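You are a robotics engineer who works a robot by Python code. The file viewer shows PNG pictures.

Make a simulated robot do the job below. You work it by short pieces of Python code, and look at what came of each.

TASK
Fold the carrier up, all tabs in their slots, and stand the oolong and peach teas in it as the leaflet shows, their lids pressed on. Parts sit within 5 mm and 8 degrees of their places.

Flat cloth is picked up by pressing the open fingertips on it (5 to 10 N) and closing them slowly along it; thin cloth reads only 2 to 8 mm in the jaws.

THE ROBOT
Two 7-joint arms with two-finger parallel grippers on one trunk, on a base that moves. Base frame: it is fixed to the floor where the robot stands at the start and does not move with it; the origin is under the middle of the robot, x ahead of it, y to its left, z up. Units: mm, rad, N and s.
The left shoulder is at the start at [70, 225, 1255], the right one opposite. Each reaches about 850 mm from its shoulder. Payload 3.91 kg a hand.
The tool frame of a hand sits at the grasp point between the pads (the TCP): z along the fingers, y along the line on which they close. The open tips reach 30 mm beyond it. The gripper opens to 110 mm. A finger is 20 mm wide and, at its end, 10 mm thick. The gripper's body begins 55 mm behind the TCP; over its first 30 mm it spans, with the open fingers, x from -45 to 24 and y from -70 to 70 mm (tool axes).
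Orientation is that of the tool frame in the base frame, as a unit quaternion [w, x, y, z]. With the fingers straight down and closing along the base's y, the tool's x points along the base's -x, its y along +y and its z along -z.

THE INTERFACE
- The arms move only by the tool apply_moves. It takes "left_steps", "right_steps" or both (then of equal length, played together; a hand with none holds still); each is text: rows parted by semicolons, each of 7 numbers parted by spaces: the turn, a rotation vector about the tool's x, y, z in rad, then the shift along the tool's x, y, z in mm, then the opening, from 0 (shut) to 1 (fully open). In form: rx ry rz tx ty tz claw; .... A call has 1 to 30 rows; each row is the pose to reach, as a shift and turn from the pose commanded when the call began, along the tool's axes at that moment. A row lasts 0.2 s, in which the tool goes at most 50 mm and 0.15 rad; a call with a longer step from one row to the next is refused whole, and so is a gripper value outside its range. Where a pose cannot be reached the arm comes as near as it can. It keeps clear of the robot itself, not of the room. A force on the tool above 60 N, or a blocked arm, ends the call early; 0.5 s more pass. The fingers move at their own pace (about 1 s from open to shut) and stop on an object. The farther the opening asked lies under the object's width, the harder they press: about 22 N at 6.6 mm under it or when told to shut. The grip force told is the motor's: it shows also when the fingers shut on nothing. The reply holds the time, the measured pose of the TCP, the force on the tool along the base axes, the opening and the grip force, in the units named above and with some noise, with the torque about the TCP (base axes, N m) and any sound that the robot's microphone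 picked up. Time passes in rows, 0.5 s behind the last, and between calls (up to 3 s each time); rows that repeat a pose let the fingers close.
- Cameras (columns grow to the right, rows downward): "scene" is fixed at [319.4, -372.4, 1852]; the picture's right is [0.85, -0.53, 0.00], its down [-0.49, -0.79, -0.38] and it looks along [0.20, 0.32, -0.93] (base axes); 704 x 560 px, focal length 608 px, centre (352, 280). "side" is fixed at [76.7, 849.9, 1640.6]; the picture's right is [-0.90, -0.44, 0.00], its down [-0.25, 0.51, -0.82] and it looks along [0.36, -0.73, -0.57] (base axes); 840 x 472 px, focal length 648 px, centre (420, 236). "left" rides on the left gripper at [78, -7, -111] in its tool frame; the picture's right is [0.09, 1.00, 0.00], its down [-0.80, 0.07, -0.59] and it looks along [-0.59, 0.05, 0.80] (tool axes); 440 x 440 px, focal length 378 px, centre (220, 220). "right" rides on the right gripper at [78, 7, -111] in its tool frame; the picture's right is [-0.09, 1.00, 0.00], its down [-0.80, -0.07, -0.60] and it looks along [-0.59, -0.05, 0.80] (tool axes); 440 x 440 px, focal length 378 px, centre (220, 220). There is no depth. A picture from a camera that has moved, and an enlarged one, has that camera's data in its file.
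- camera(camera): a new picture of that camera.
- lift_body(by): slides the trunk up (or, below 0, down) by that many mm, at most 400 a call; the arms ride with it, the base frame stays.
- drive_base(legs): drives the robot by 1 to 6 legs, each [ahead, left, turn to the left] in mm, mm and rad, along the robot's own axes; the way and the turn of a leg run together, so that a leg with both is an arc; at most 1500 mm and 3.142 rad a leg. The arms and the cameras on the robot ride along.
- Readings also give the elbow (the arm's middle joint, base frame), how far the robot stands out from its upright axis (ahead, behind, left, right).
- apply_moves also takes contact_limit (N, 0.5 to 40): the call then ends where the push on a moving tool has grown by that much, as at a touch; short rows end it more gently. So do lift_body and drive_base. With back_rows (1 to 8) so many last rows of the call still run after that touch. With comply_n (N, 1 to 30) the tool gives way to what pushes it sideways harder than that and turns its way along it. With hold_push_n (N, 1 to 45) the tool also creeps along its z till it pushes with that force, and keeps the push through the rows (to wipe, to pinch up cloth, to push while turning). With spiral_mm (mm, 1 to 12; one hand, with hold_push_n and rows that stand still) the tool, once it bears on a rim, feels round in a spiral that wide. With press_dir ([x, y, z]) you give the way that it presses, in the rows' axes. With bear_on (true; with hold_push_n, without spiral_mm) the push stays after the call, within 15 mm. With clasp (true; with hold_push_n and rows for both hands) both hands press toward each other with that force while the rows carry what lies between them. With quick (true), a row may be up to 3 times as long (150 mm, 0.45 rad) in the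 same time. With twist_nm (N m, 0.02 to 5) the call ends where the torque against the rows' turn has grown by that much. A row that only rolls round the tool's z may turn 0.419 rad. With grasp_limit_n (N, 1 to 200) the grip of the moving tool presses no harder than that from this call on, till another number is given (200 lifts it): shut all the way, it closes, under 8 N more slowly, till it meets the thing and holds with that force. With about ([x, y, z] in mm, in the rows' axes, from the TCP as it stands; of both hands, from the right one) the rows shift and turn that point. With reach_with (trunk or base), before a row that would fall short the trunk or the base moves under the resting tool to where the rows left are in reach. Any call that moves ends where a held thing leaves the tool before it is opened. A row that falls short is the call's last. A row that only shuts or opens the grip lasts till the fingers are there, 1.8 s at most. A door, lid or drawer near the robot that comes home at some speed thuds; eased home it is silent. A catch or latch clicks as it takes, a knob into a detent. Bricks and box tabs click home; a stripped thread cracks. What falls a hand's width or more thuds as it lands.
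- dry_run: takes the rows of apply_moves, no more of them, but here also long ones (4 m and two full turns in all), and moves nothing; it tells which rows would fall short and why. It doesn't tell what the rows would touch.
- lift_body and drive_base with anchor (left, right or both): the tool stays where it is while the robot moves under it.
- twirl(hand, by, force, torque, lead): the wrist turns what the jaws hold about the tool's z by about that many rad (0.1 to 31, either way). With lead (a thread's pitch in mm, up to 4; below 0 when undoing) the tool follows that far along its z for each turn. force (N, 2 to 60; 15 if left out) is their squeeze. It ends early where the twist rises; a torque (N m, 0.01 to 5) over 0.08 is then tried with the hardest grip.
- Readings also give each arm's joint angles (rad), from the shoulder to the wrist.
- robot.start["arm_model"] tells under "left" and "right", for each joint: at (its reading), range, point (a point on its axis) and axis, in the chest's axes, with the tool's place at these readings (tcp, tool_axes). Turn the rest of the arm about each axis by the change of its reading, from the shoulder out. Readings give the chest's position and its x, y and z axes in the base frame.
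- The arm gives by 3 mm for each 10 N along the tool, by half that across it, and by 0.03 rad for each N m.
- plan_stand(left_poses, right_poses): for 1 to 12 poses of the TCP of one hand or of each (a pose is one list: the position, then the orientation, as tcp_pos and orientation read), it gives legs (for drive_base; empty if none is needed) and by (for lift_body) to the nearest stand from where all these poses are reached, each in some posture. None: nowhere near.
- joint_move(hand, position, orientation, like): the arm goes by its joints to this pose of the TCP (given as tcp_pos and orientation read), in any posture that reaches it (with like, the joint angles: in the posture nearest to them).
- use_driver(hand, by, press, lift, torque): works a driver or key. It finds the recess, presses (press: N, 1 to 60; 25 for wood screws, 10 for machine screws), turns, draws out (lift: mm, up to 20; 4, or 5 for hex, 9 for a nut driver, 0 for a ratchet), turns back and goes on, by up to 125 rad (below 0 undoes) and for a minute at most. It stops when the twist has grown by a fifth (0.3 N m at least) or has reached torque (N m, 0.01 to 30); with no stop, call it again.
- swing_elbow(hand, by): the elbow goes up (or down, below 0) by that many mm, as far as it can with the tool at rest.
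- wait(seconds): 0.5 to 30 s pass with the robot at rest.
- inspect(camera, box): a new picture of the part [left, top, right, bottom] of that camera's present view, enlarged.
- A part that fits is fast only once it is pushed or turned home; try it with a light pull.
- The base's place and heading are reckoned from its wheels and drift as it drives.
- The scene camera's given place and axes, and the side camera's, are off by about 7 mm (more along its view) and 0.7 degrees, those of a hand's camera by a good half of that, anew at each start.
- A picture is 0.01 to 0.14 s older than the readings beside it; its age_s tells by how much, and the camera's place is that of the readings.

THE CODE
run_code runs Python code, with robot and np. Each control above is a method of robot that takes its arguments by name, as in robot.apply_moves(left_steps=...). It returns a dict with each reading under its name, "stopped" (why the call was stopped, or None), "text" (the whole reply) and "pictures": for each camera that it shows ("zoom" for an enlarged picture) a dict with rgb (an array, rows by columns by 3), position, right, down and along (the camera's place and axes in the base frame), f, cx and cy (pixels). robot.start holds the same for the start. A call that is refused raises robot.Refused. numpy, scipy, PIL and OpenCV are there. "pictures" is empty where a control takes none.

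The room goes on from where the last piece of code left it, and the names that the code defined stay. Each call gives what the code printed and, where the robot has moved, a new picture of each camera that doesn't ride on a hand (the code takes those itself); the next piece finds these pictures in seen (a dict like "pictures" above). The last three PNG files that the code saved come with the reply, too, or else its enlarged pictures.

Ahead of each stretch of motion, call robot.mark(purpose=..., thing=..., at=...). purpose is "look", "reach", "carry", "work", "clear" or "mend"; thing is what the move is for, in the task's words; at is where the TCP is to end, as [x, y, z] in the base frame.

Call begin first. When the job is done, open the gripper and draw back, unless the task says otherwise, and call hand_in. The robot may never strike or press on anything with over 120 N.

Request:
begin()

```text
The code runs in /workdir/runs/start0.
t: 0.0
left_tcp_pos: [511.6, 26.9, 1108.9]
left_orientation: [-0.001, 0.0, 1.0, 0.0]
left_wrist_force: [0.2, -0.4, -0.1]
left_ft_torque: [0.03, -0.02, 0.0]
left_gripper_width: 109.8
left_grasp_force: 0.1
left_joint angles: [2.046, 0.204, -1.855, 1.429, -1.461, 0.482, 2.756]
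left_elbow: [337.0, 270.7, 1386.8]
right_tcp_pos: [417.7, -481.5, 1139.7]
right_orientation: [0.0, 0.001, 1.0, 0.001]
right_wrist_force: [0.5, -0.3, 0.2]
right_ft_torque: [0.01, -0.01, 0.02]
right_gripper_width: 109.9
right_grasp_force: 0.0
right_joint angles: [-0.199, 2.129, 0.19, 1.667, -1.468, 0.539, 1.806]
right_elbow: [119.9, -478.1, 1408.4]
trunk travel left (down, up): [-750.0, 190.0]
robot x, y, heading: [3.5, -1.0, 0.002]
stands out: [560.0, 265.0, 336.0, 552.0]
chest position: [5.2, -1.3, 1253.8]
chest axes: [[1.0, 0.0, -0.004], [0.0, 1.0, 0.0019], [0.004, -0.0019, 1.0]]
at 0 s; pictures: scene, side
```

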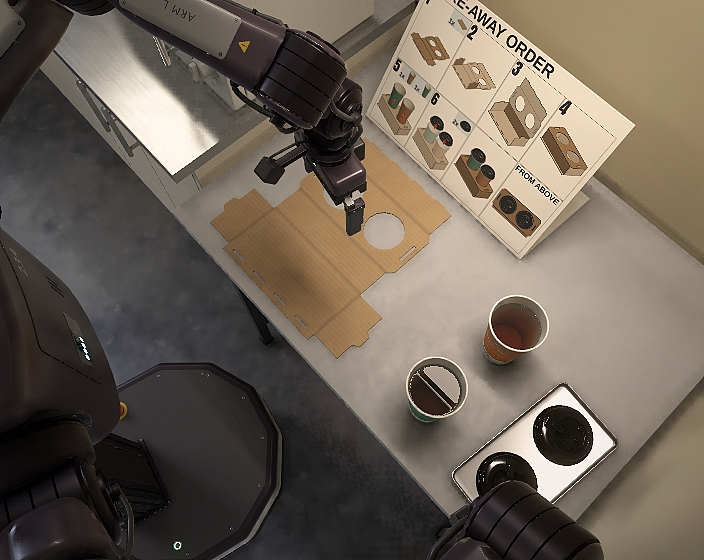

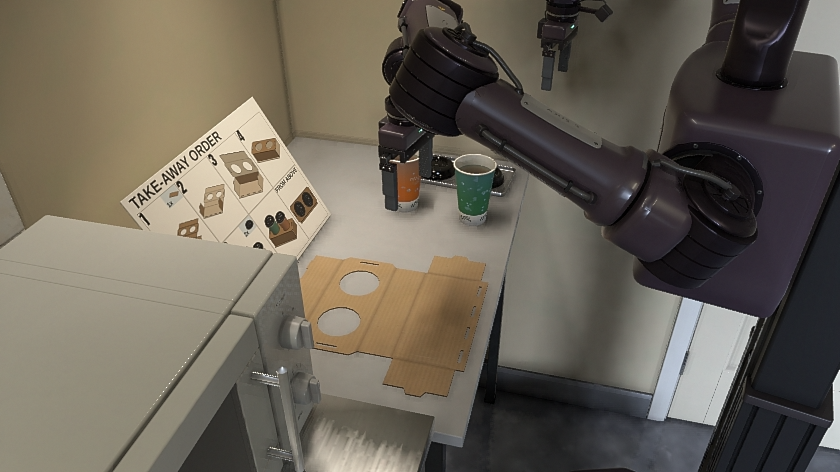

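```python
from PIL import Image
import json
def save(p,name,scale=1):
    im=Image.fromarray(p['rgb'])
    if scale!=1: im=im.resize((int(im.width*scale),int(im.height*scale)),Image.LANCZOS)
    im.save(name)
r=robot.inspect(camera='scene',box=[360,0,640,270]); save(r['pictures']['zoom'],'a.png')
print(r['text']); print({k:v for k,v in r['pictures']['zoom'].items() if k!='rgb'}, r['pictures']['zoom']['rgb'].shape)
r=robot.inspect(camera='scene',box=[200,130,470,370]); save(r['pictures']['zoom'],'b.png')
r=robot.inspect(camera='side',box=[280,230,520,420]); save(r['pictures']['zoom'],'c.png')
print(robot.start.keys())
print(robot.start['arm_model'])
```

```text
2.07 times; it has an f, cx and cy of its own
{'position': array([ 319.4, -372.4, 1852. ]), 'right': array([ 0.8475, -0.5308,  0.    ]), 'down': array([-0.4918, -0.7852, -0.3764]), 'along': array([ 0.1998,  0.319 , -0.9265]), 'f': 1261.2, 'cx': 45.0, 'cy': 580.7, 'age_s': 0.043} (560, 704, 3)
dict_keys(['stopped', 'text', 't', 'left_tcp_pos', 'left_orientation', 'left_wrist_force', 'left_ft_torque', 'left_gripper_width', 'left_grasp_force', 'left_joint angles', 'left_elbow', 'right_tcp_pos', 'right_orientation', 'right_wrist_force', 'right_ft_torque', 'right_gripper_width', 'right_grasp_force', 'right_joint angles', 'right_elbow', 'trunk travel left (down, up)', 'robot x, y, heading', 'stands out', 'chest position', 'chest axes', 'pictures', 'arm_model'])
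{'left': {'at': [2.04483, 0.2042, -1.85476, 1.42942, -1.46067, 0.48206, 2.75605], 'range': [[-1.15192, 2.96706], [-0.40143, 2.56563], [-2.56563, 2.56563], [0.03491, 2.51327], [-1.46608, 1.46608], [-2.00713, 2.00713], [-3.00197, 3.00197]], 'point': [[65.0, 157.4, 0.2], [65.0, 227.4, 0.0], [143.3, 245.7, 40.5], [331.9, 269.7, 131.9], [468.3, 19.2, 114.9], [501.0, 32.1, 48.6], [501.3, 31.9, -6.4]], 'axis': [[0.0, -1.0, 0.0019], [-0.46, 0.0017, 0.8879], [-0.8695, -0.2036, -0.45], [0.3911, 0.2727, -0.879], [-0.8183, -0.3341, -0.4677], [-0.3756, 0.9268, -0.0047], [-0.006, 0.0027, 1.0]], 'slides': [False, False, False, False, False, False, False], 'tcp': [502.1, 31.6, -141.4], 'tool_axes': [[-1.0, 0.0004, -0.006], [0.0004, 1.0, -0.0026], [0.006, -0.0027, -1.0]]}, 'right': {'at': [-0.19827, 2.13, 0.19076, 1.66696, -1.46782, 0.53878, 1.80676], 'range': [[-1.15192, 2.96706], [-0.40143, 2.56563], [-2.56563, 2.56563], [0.03491, 2.51327], [-1.46608, 1.46608], [-2.00713, 2.00713], [-3.00197, 3.00197]], 'point': [[65.0, -152.6, 0.7], [65.0, -222.6, 0.9], [74.2, -298.8, 47.9], [115.6, -474.6, 156.9], [398.9, -439.6, 143.9], [408.3, -477.2, 79.7], [408.7, -477.3, 24.7]], 'axis': [[0.0, -1.0, 0.0019], [-0.9812, 0.0004, 0.193], [0.1024, -0.8467, 0.5222], [-0.0254, 0.5225, 0.8522], [0.1974, -0.8331, 0.5167], [0.9722, 0.2341, 0.006], [0.0069, -0.0028, -1.0]], 'slides': [False, False, False, False, False, False, False], 'tcp': [409.6, -477.7, -110.3], 'tool_axes': [[-1.0, -0.0003, -0.0069], [-0.0003, 1.0, -0.0028], [0.0069, -0.0028, -1.0]]}}
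at 0 s; pictures: a.png, b.png, c.png
```

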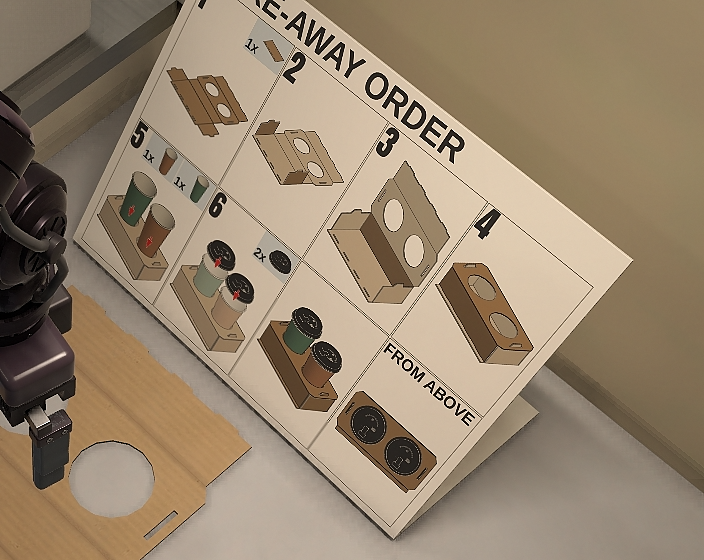

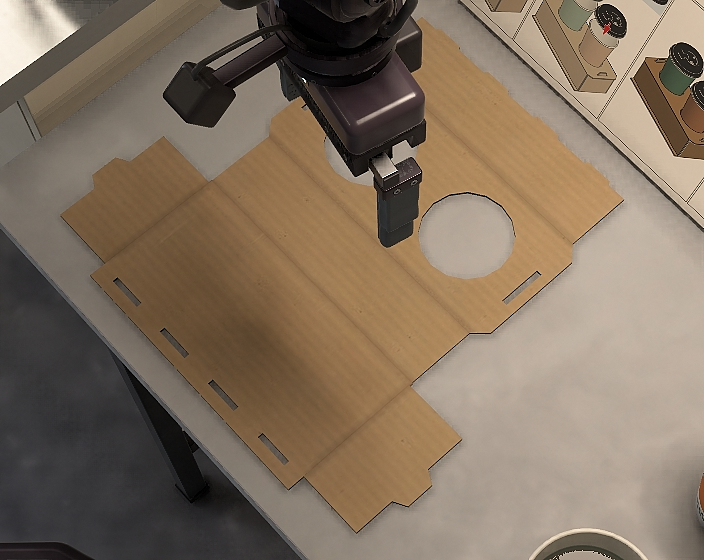

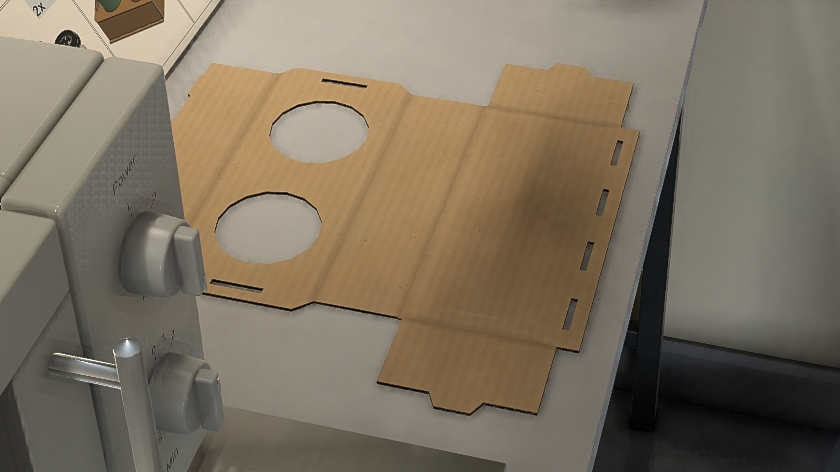

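```python
r=robot.inspect(camera='scene',box=[400,10,510,110]); save(r['pictures']['zoom'],'a.png',1.4)
r=robot.inspect(camera='scene',box=[480,65,600,185]); save(r['pictures']['zoom'],'b.png',1.4)
r=robot.inspect(camera='scene',box=[370,60,480,180]); save(r['pictures']['zoom'],'c.png',1.4)
```

```text
at 0 s; pictures: a.png, b.png, c.png
```

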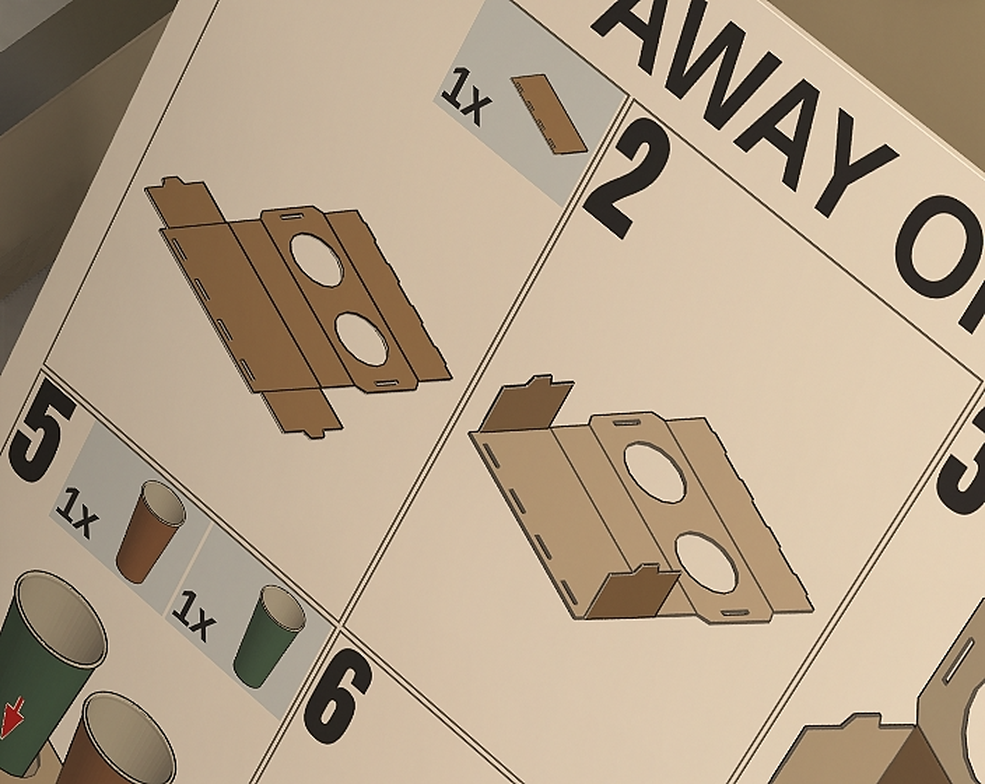

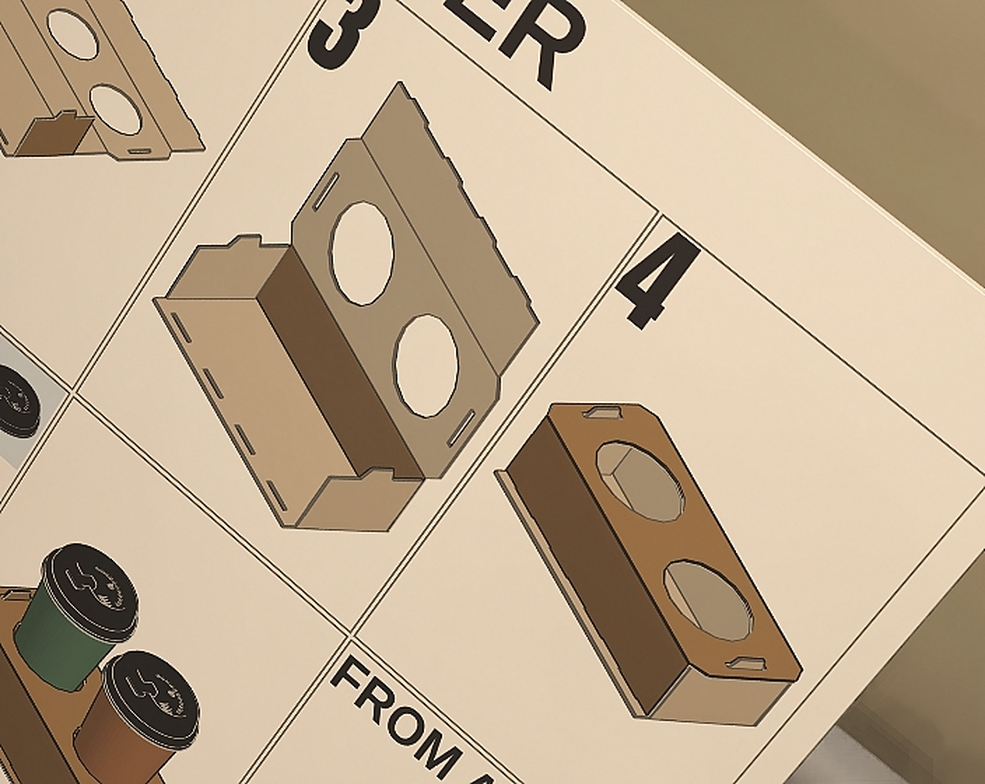

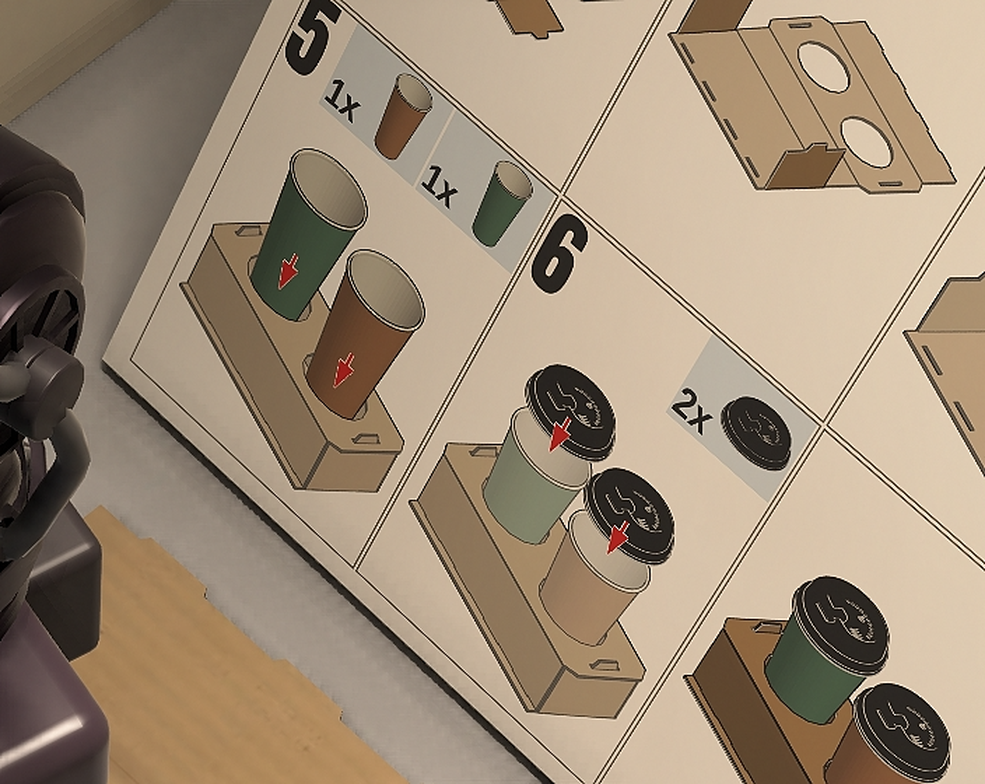

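```python
r=robot.inspect(camera='scene',box=[445,135,565,255]); save(r['pictures']['zoom'],'a.png',1.4)
r=robot.inspect(camera='scene',box=[390,280,630,520]); save(r['pictures']['zoom'],'b.png',1.4)
r=robot.inspect(camera='side',box=[370,130,530,240]); save(r['pictures']['zoom'],'c.png',1.2)
```

```text
at 0 s; pictures: a.png, b.png, c.png
```

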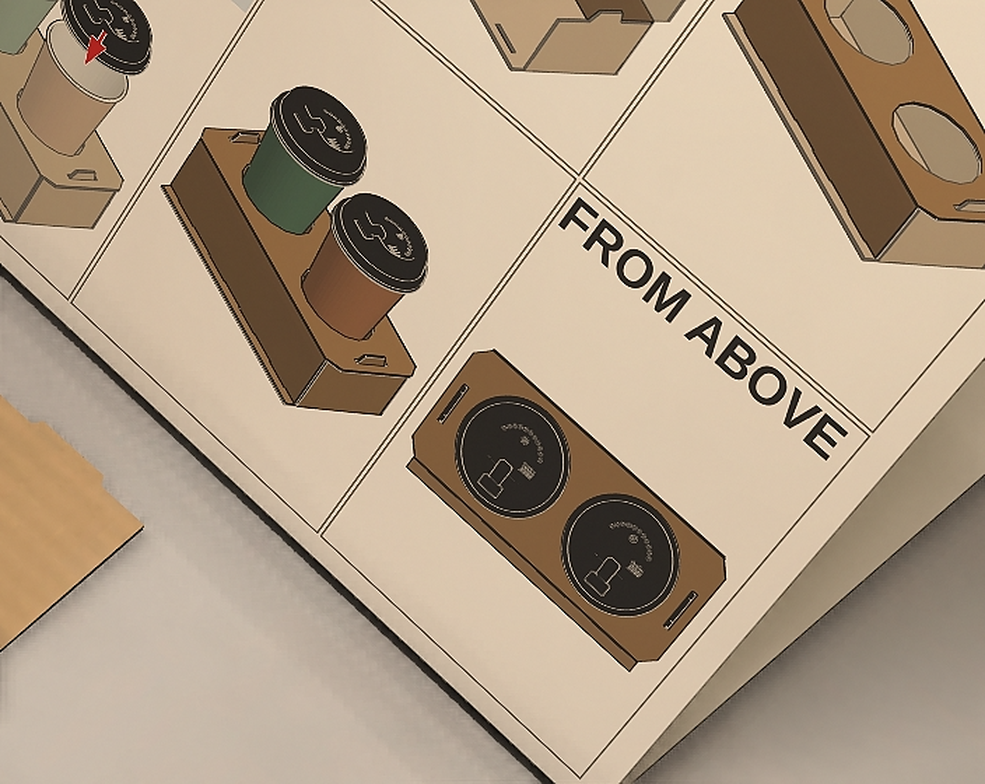

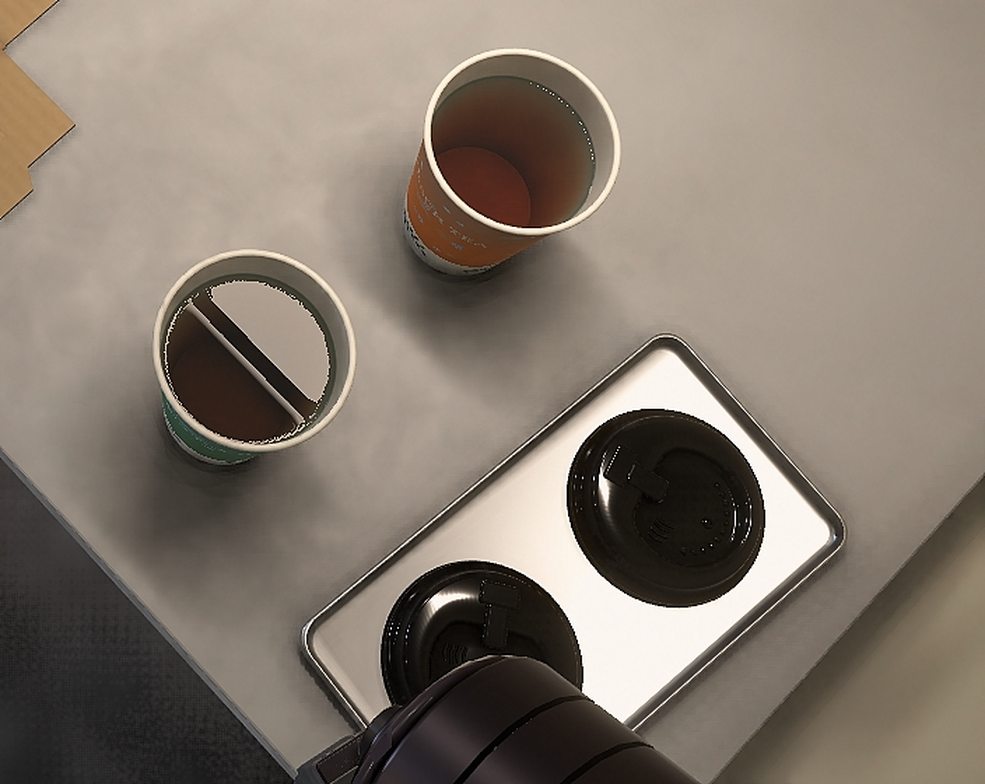

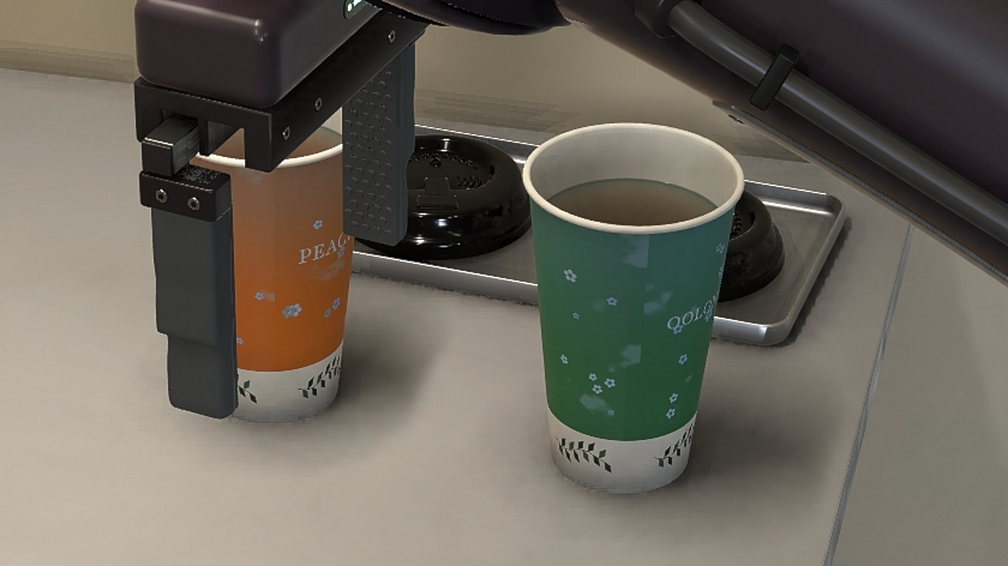

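```python
import cv2
from scipy.spatial.transform import Rotation as Rot
def cam(name):
    return robot.camera(camera=name)['pictures'][name]
def zoom(name,box):
    return robot.inspect(camera=name,box=box)['pictures']['zoom']
def ray(p,u,v):
    d=np.array(p['along'])+np.array(p['right'])*(u-p['cx'])/p['f']+np.array(p['down'])*(v-p['cy'])/p['f']
    return np.array(p['position'],float),d/np.linalg.norm(d)
def onz(p,u,v,z):
    o,d=ray(p,u,v); return o+d*(z-o[2])/d[2]
def proj(p,X):
    X=np.array(X,float)-p['position']
    w=X@p['along']
    return np.stack([p['cx']+p['f']*(X@p['right'])/w,p['cy']+p['f']*(X@p['down'])/w],-1)
def tri(*obs):
    A=np.zeros((3,3));b=np.zeros(3);rs=[]
    for p,u,v in obs:
        o,d=ray(p,u,v);M=np.eye(3)-np.outer(d,d);A+=M;b+=M@o;rs.append((o,M))
    X=np.linalg.solve(A,b)
    return X,[float(np.linalg.norm(M@(X-o))) for o,M in rs]
L0=cam('left');R0=cam('right');S0=cam('scene');D0=cam('side')
save(L0,'a.png',2);save(R0,'b.png',2)
for p in (L0,R0,S0,D0): print({k:v for k,v in p.items() if k!='rgb'})
```

```text
{'position': array([ 433.7,   21.3, 1219.6]), 'right': array([-8.740e-02,  9.962e-01, -8.000e-04]), 'down': array([0.8015, 0.0708, 0.5938]), 'along': array([ 0.5916,  0.0513, -0.8047]), 'f': 377.8, 'cx': 220.0, 'cy': 220.0, 'age_s': 0.028}
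{'position': array([ 340.8, -475.8, 1250.7]), 'right': array([0.0871, 0.9962, 0.0016]), 'down': array([ 0.8026, -0.0711,  0.5922]), 'along': array([ 0.5901, -0.0503, -0.8058]), 'f': 377.8, 'cx': 220.0, 'cy': 220.0, 'age_s': 0.037}
{'position': array([ 319.4, -372.4, 1852. ]), 'right': array([ 0.8475, -0.5308,  0.    ]), 'down': array([-0.4918, -0.7852, -0.3764]), 'along': array([ 0.1998,  0.319 , -0.9265]), 'f': 608.1, 'cx': 352.0, 'cy': 280.0, 'age_s': 0.043}
{'position': array([  76.7,  849.9, 1640.6]), 'right': array([-0.8956, -0.4448,  0.    ]), 'down': array([-0.2543,  0.512 , -0.8205]), 'along': array([ 0.365 , -0.7348, -0.5717]), 'f': 648.4, 'cx': 420.0, 'cy': 236.0, 'age_s': 0.027}
at 0 s; pictures: a.png, b.png
```

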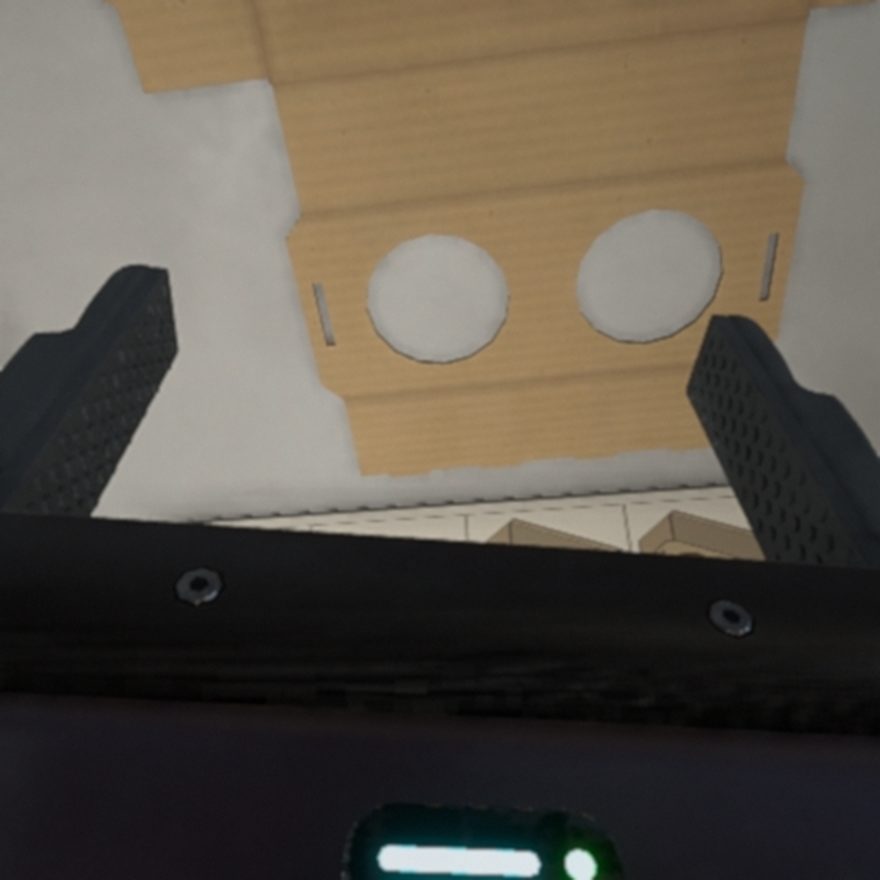

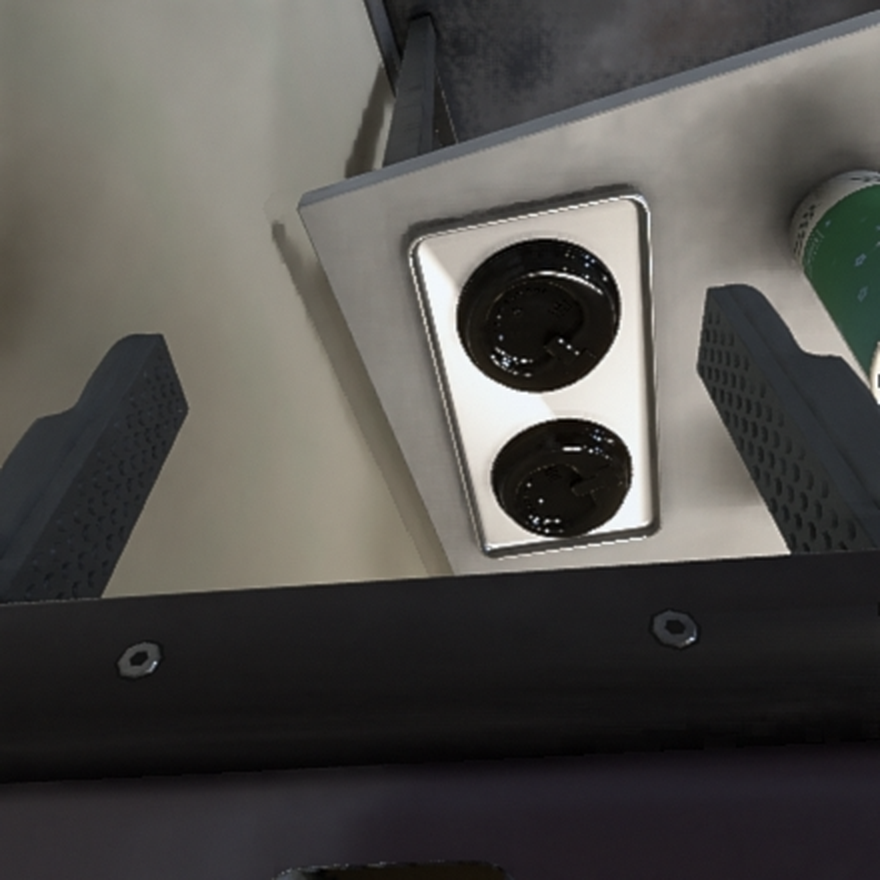

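```python
Sz=zoom('scene',[200,130,470,370]); Dz=zoom('side',[280,230,520,420])
pts={
'base_near_right':[(Sz,289,489),(Dz,640,130)],
'base_near_left':[(Sz,91,275),(Dz,579,351)],
'flapR_near':[(Sz,357,532),(Dz,633,84)],
'flapR_far':[(Sz,462,439),(Dz,506,64),(L0,146/2,93/2)],
'flapL_near':[(Sz,61,216),(Dz,538,414)],
'flapL_far':[(Sz,164,136),(Dz,377,382)],
'innerR':[(Sz,411,385),(Dz,489,106),(L0,271/2,80/2)],
'innerL':[(Sz,208,181),(Dz,400,319),(L0,810/2,10/2)],
'farR':[(Sz,623,201),(Dz,212,63),(L0,362/2,475/2)],
'topR_near':[(Sz,471,334),(Dz,411,95),(L0,302/2,214/2)],
'topR_far':[(Sz,573,244),(Dz,279,73),(L0,344/2,397/2)],
}
for k,o in pts.items():
    X,e=tri(*o); print(k,X.round(1),np.round(e,1))
```

```text
base_near_right [403.1 -83.4 851. ] [10.3 10.3]
base_near_left [358.  148.1 847.5] [12.9 12.9]
flapR_near [ 429.3 -137.   850.3] [9.4 9.4]
flapR_far [ 529.7 -113.4  847.7] [12.6  7.3  9.5]
flapL_near [361.3 207.6 845.4] [13.4 13.4]
flapL_far [466.6 228.1 844.5] [12.8 12.8]
innerR [519.  -56.4 848.6] [14.1  8.3 10. ]
innerL [472.  176.8 850.9] [16.4  8.   9.9]
farR [751.4 -11.4 842.4] [11.2  7.7 11. ]
topR_near [582.  -44.6 845.1] [13.3  7.5 10.6]
topR_far [693.2 -22.9 843.7] [12.8  7.7 11.5]
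at 0 s; pictures: 015_zoom.png, 016_zoom.png
```

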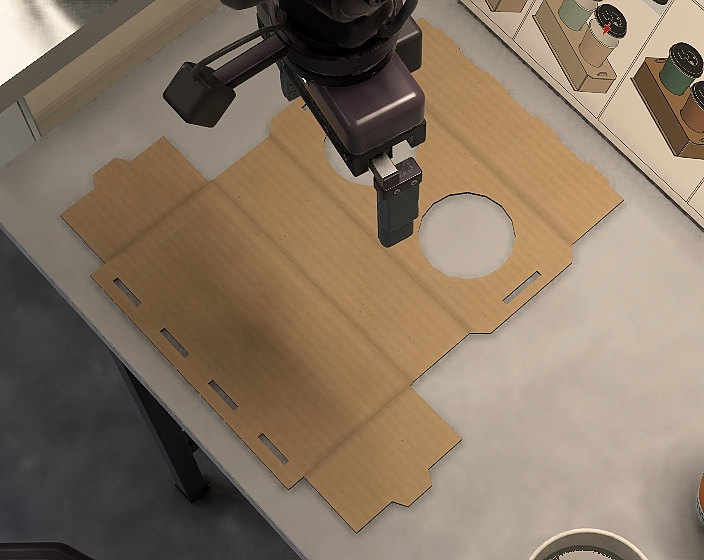

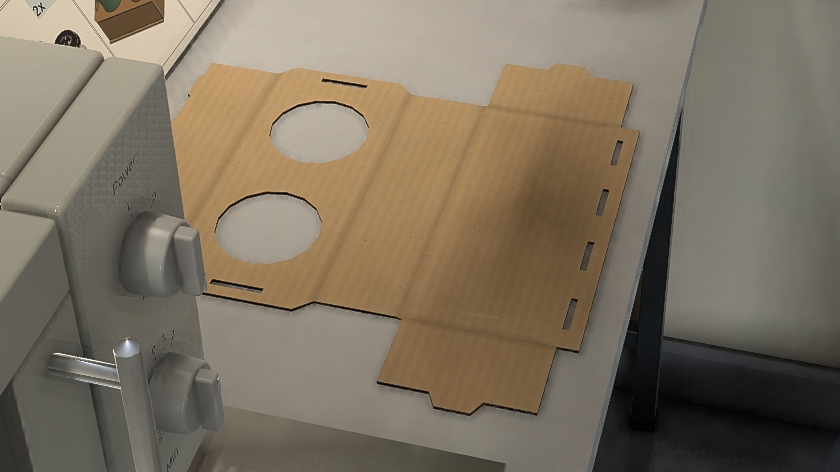

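```python
Z={}
Z['s_lf']=zoom('scene',[315,175,405,250]); save(Z['s_lf'],'a.png')
Z['d_lf']=zoom('side',[360,135,480,215]); save(Z['d_lf'],'b.png')
Z['d_rf']=zoom('side',[500,15,630,95]); save(Z['d_rf'],'c.png')
for k in Z: print(k,Z[k]['f'],Z[k]['cx'],Z[k]['cy'],Z[k]['rgb'].shape)
```

```text
s_lf 4540.2 292.3 784.0 (560, 704, 3)
d_lf 3825.6 420.0 595.9 (472, 840, 3)
d_rf 3825.6 -435.5 1303.9 (472, 840, 3)
at 0 s; pictures: a.png, b.png, c.png
```

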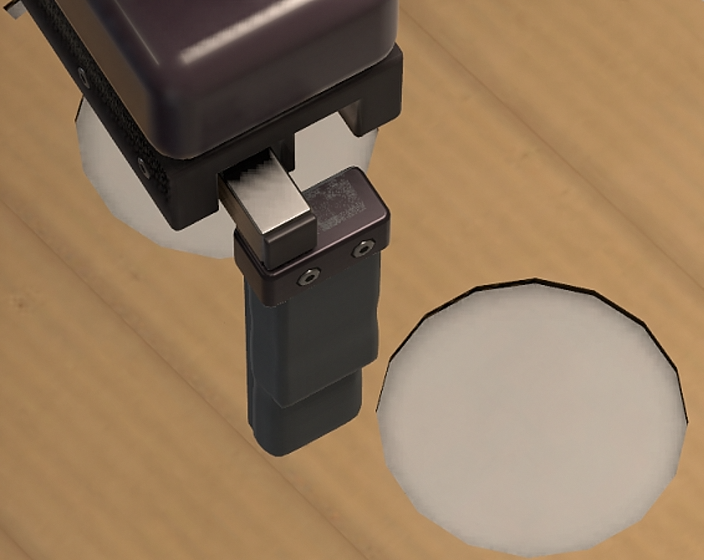

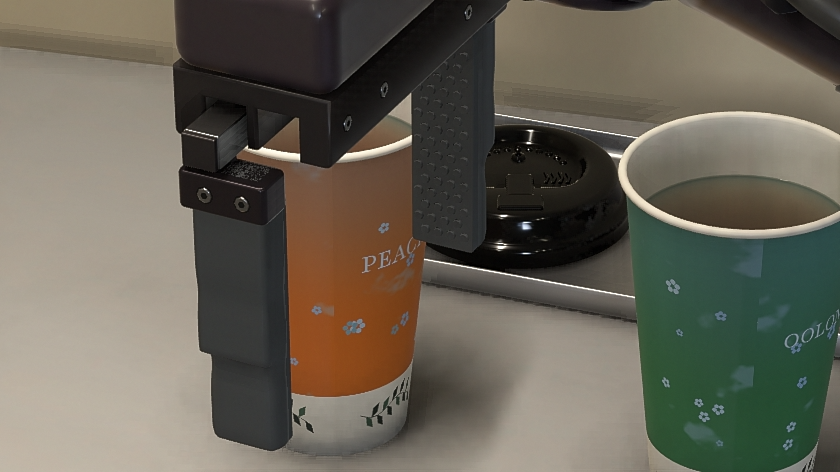

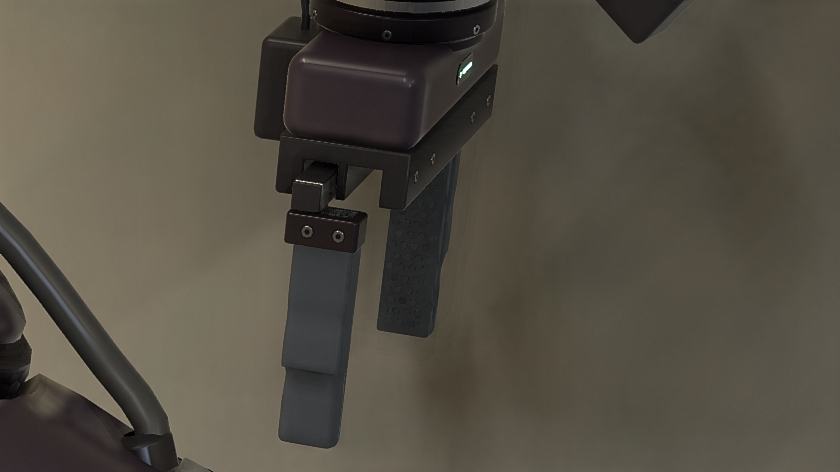

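```python
Z['d_a']=zoom('side',[360,335,500,410]); save(Z['d_a'],'a.png',1.3)
Z['d_b']=zoom('side',[290,295,410,365]); save(Z['d_b'],'b.png',1.3)
Z['d_c']=zoom('side',[295,240,500,320]); save(Z['d_c'],'c.png',1.3)
```

```text
at 0 s; pictures: a.png, b.png, c.png
```

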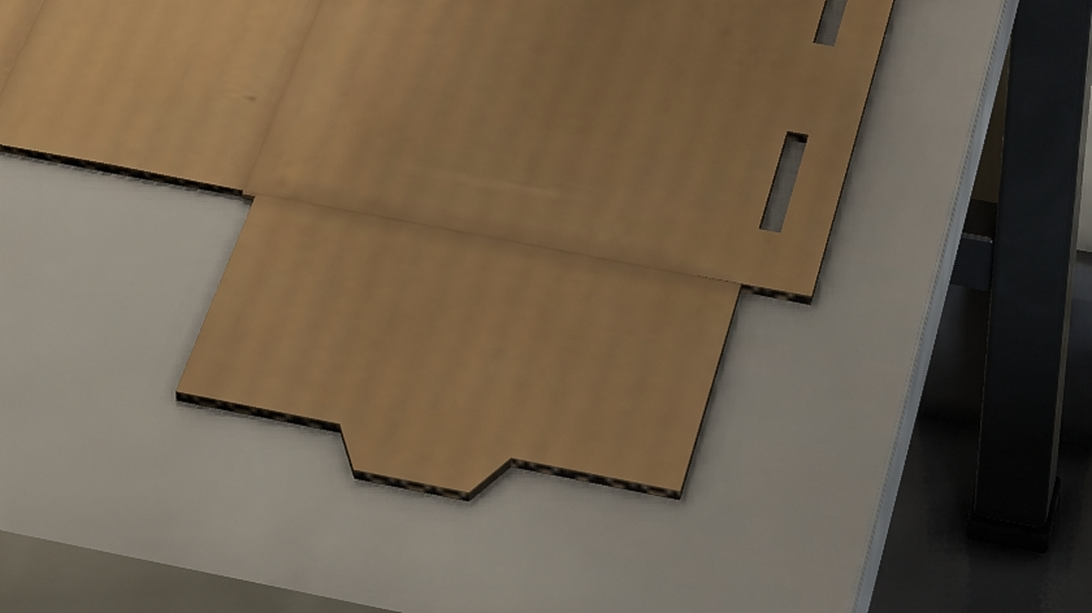

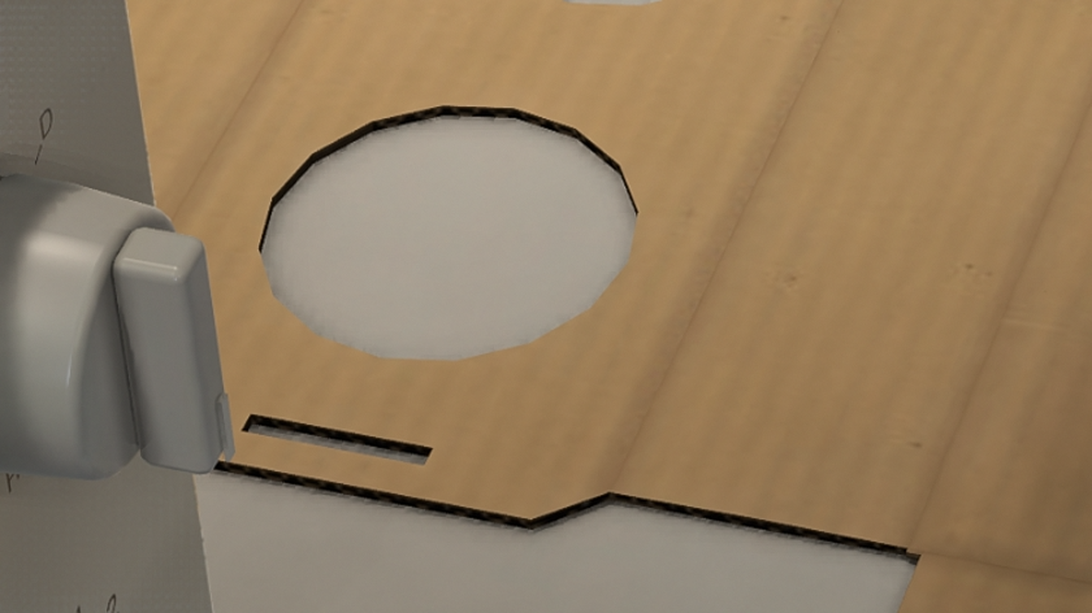

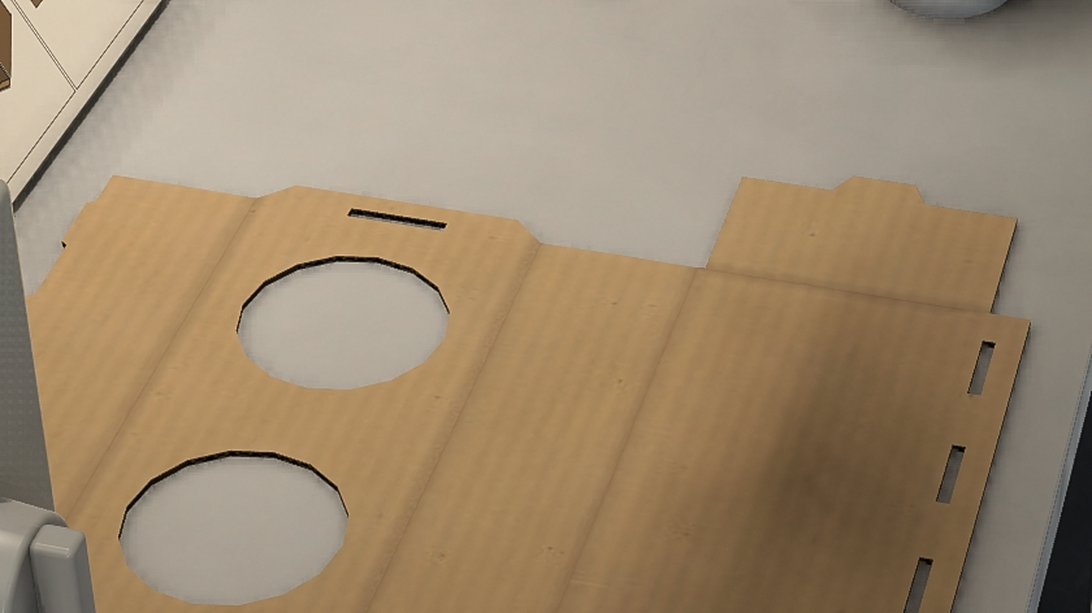

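```python
Z['s_a']=zoom('scene',[275,265,405,368]); save(Z['s_a'],'a.png',1.4)
Z['s_b']=zoom('scene',[200,175,330,278]); save(Z['s_b'],'b.png',1.4)
Z['s_c']=zoom('scene',[345,135,475,280]); save(Z['s_c'],'c.png',1.4)
```

```text
at 0 s; pictures: a.png, b.png, c.png
```

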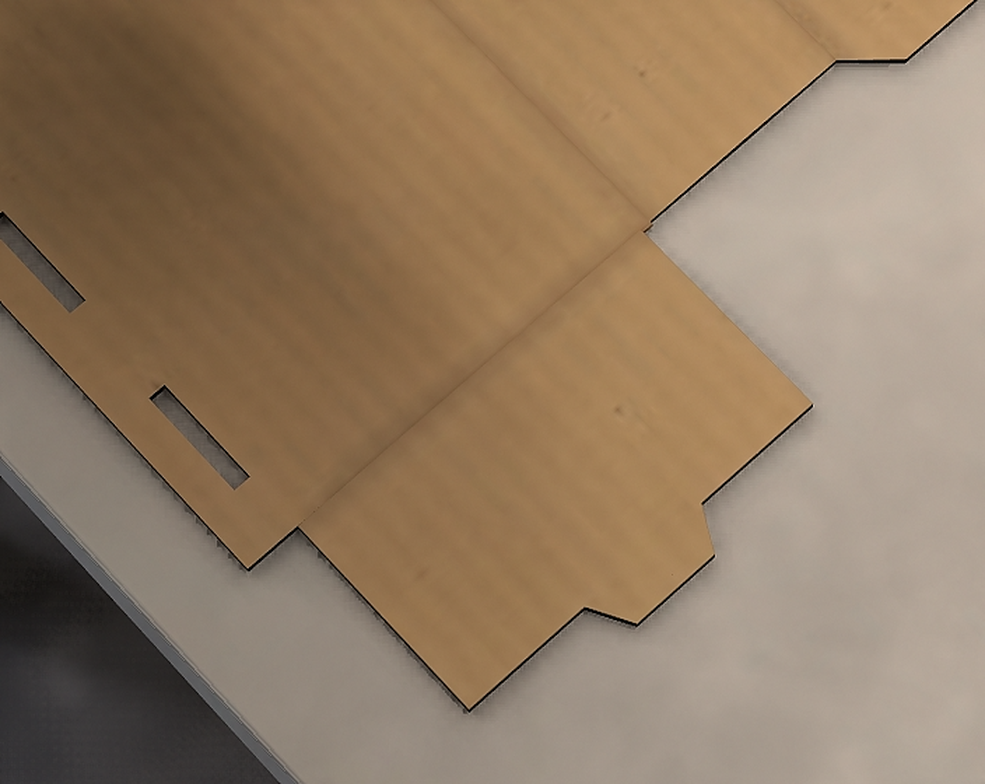

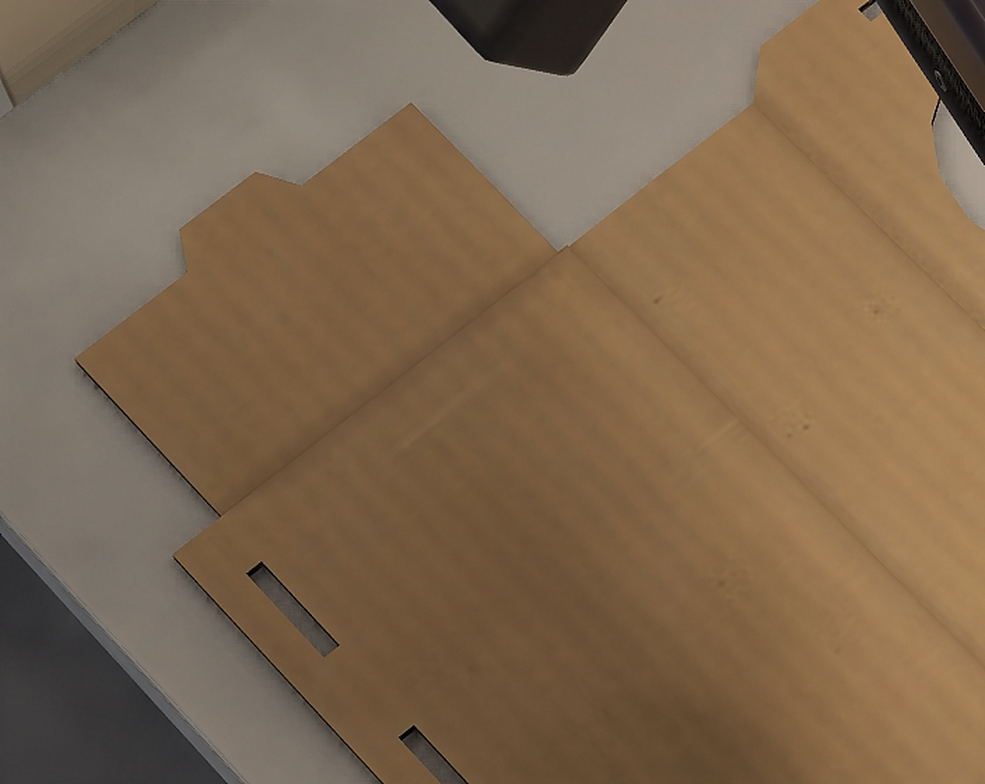

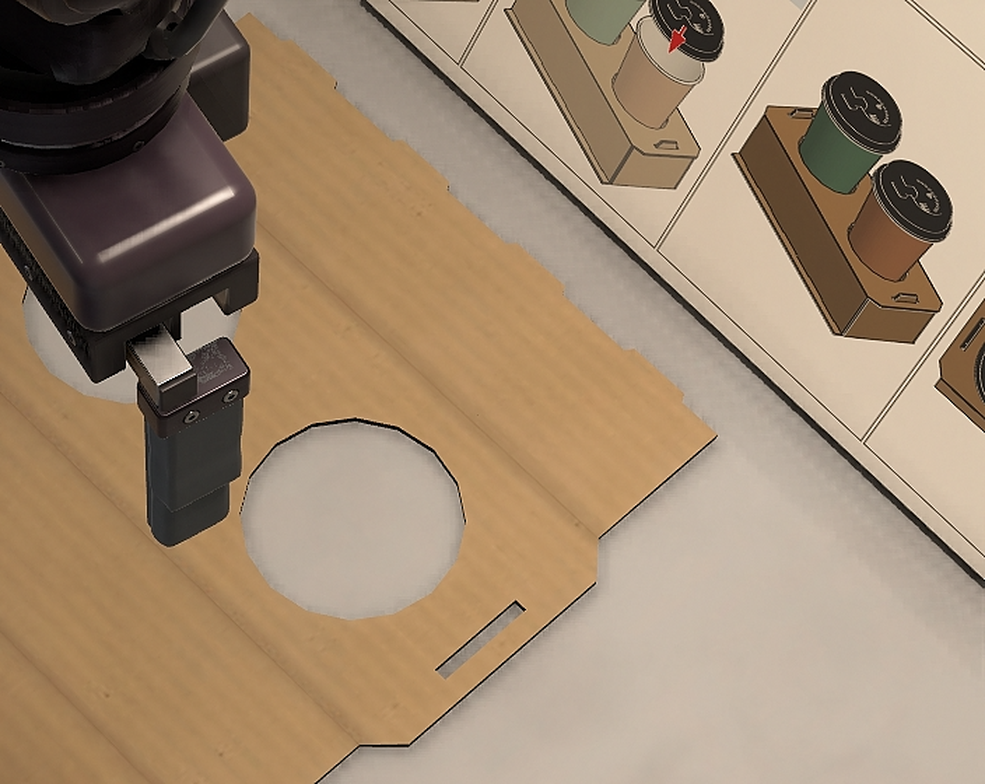

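```python
Z['l_a']=zoom('left',[30,0,250,220]); save(Z['l_a'],'a.png',2)
Z['l_b']=zoom('left',[220,0,440,220]); save(Z['l_b'],'b.png',2)
Z['l_c']=zoom('left',[150,130,370,350]); save(Z['l_c'],'c.png',2)
print(Z['l_a']['rgb'].shape)
```

```text
(440, 440, 3)
at 0 s; pictures: a.png, b.png, c.png
```

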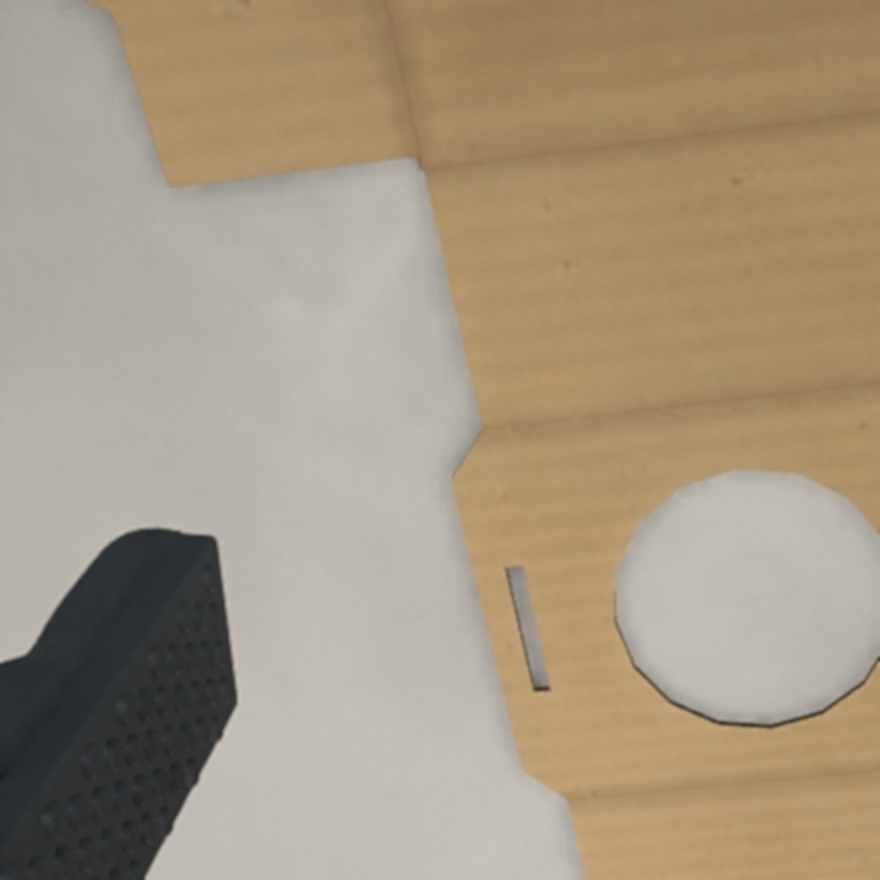

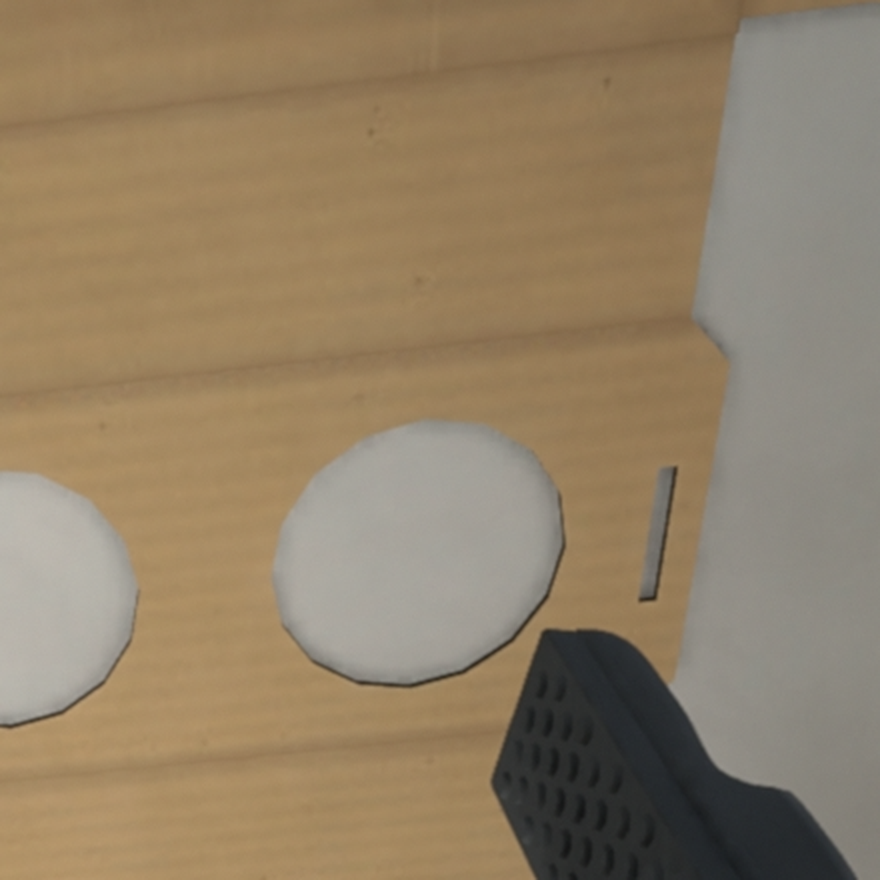

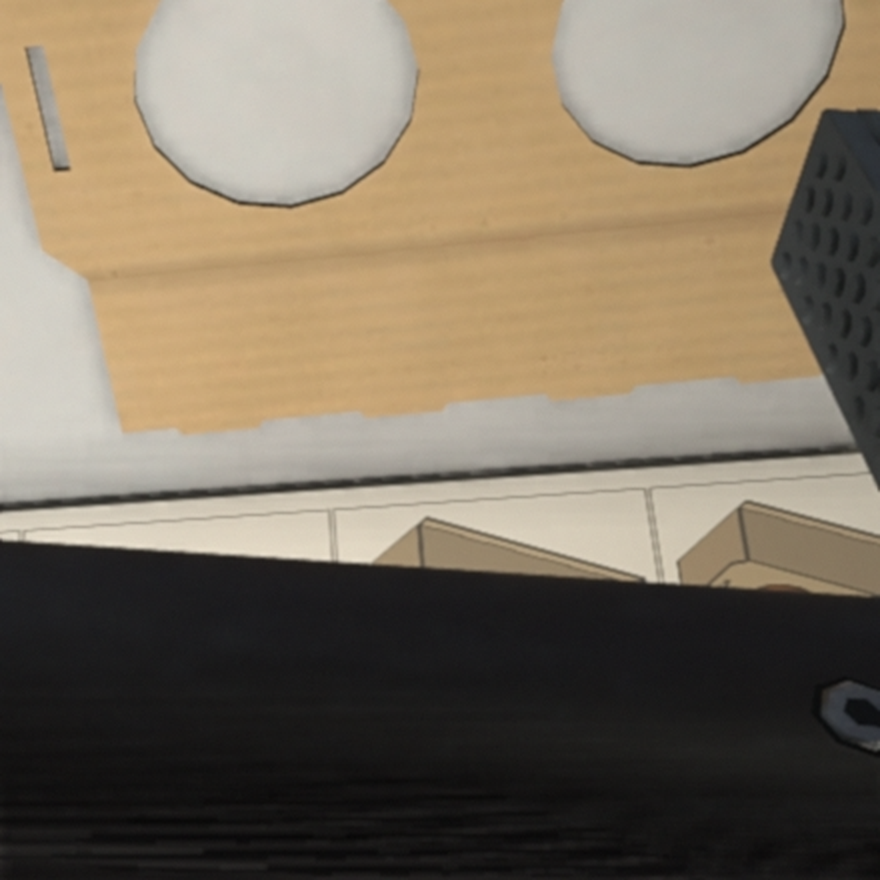

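```python
Z['r_a']=zoom('right',[0,80,220,350]); save(Z['r_a'],'a.png',2)
Z['r_b']=zoom('right',[200,70,440,340]); save(Z['r_b'],'b.png',2)
Z['s_d']=zoom('scene',[430,370,640,560]); save(Z['s_d'],'c.png',1.4)
```

```text
at 0 s; pictures: a.png, b.png, c.png
```

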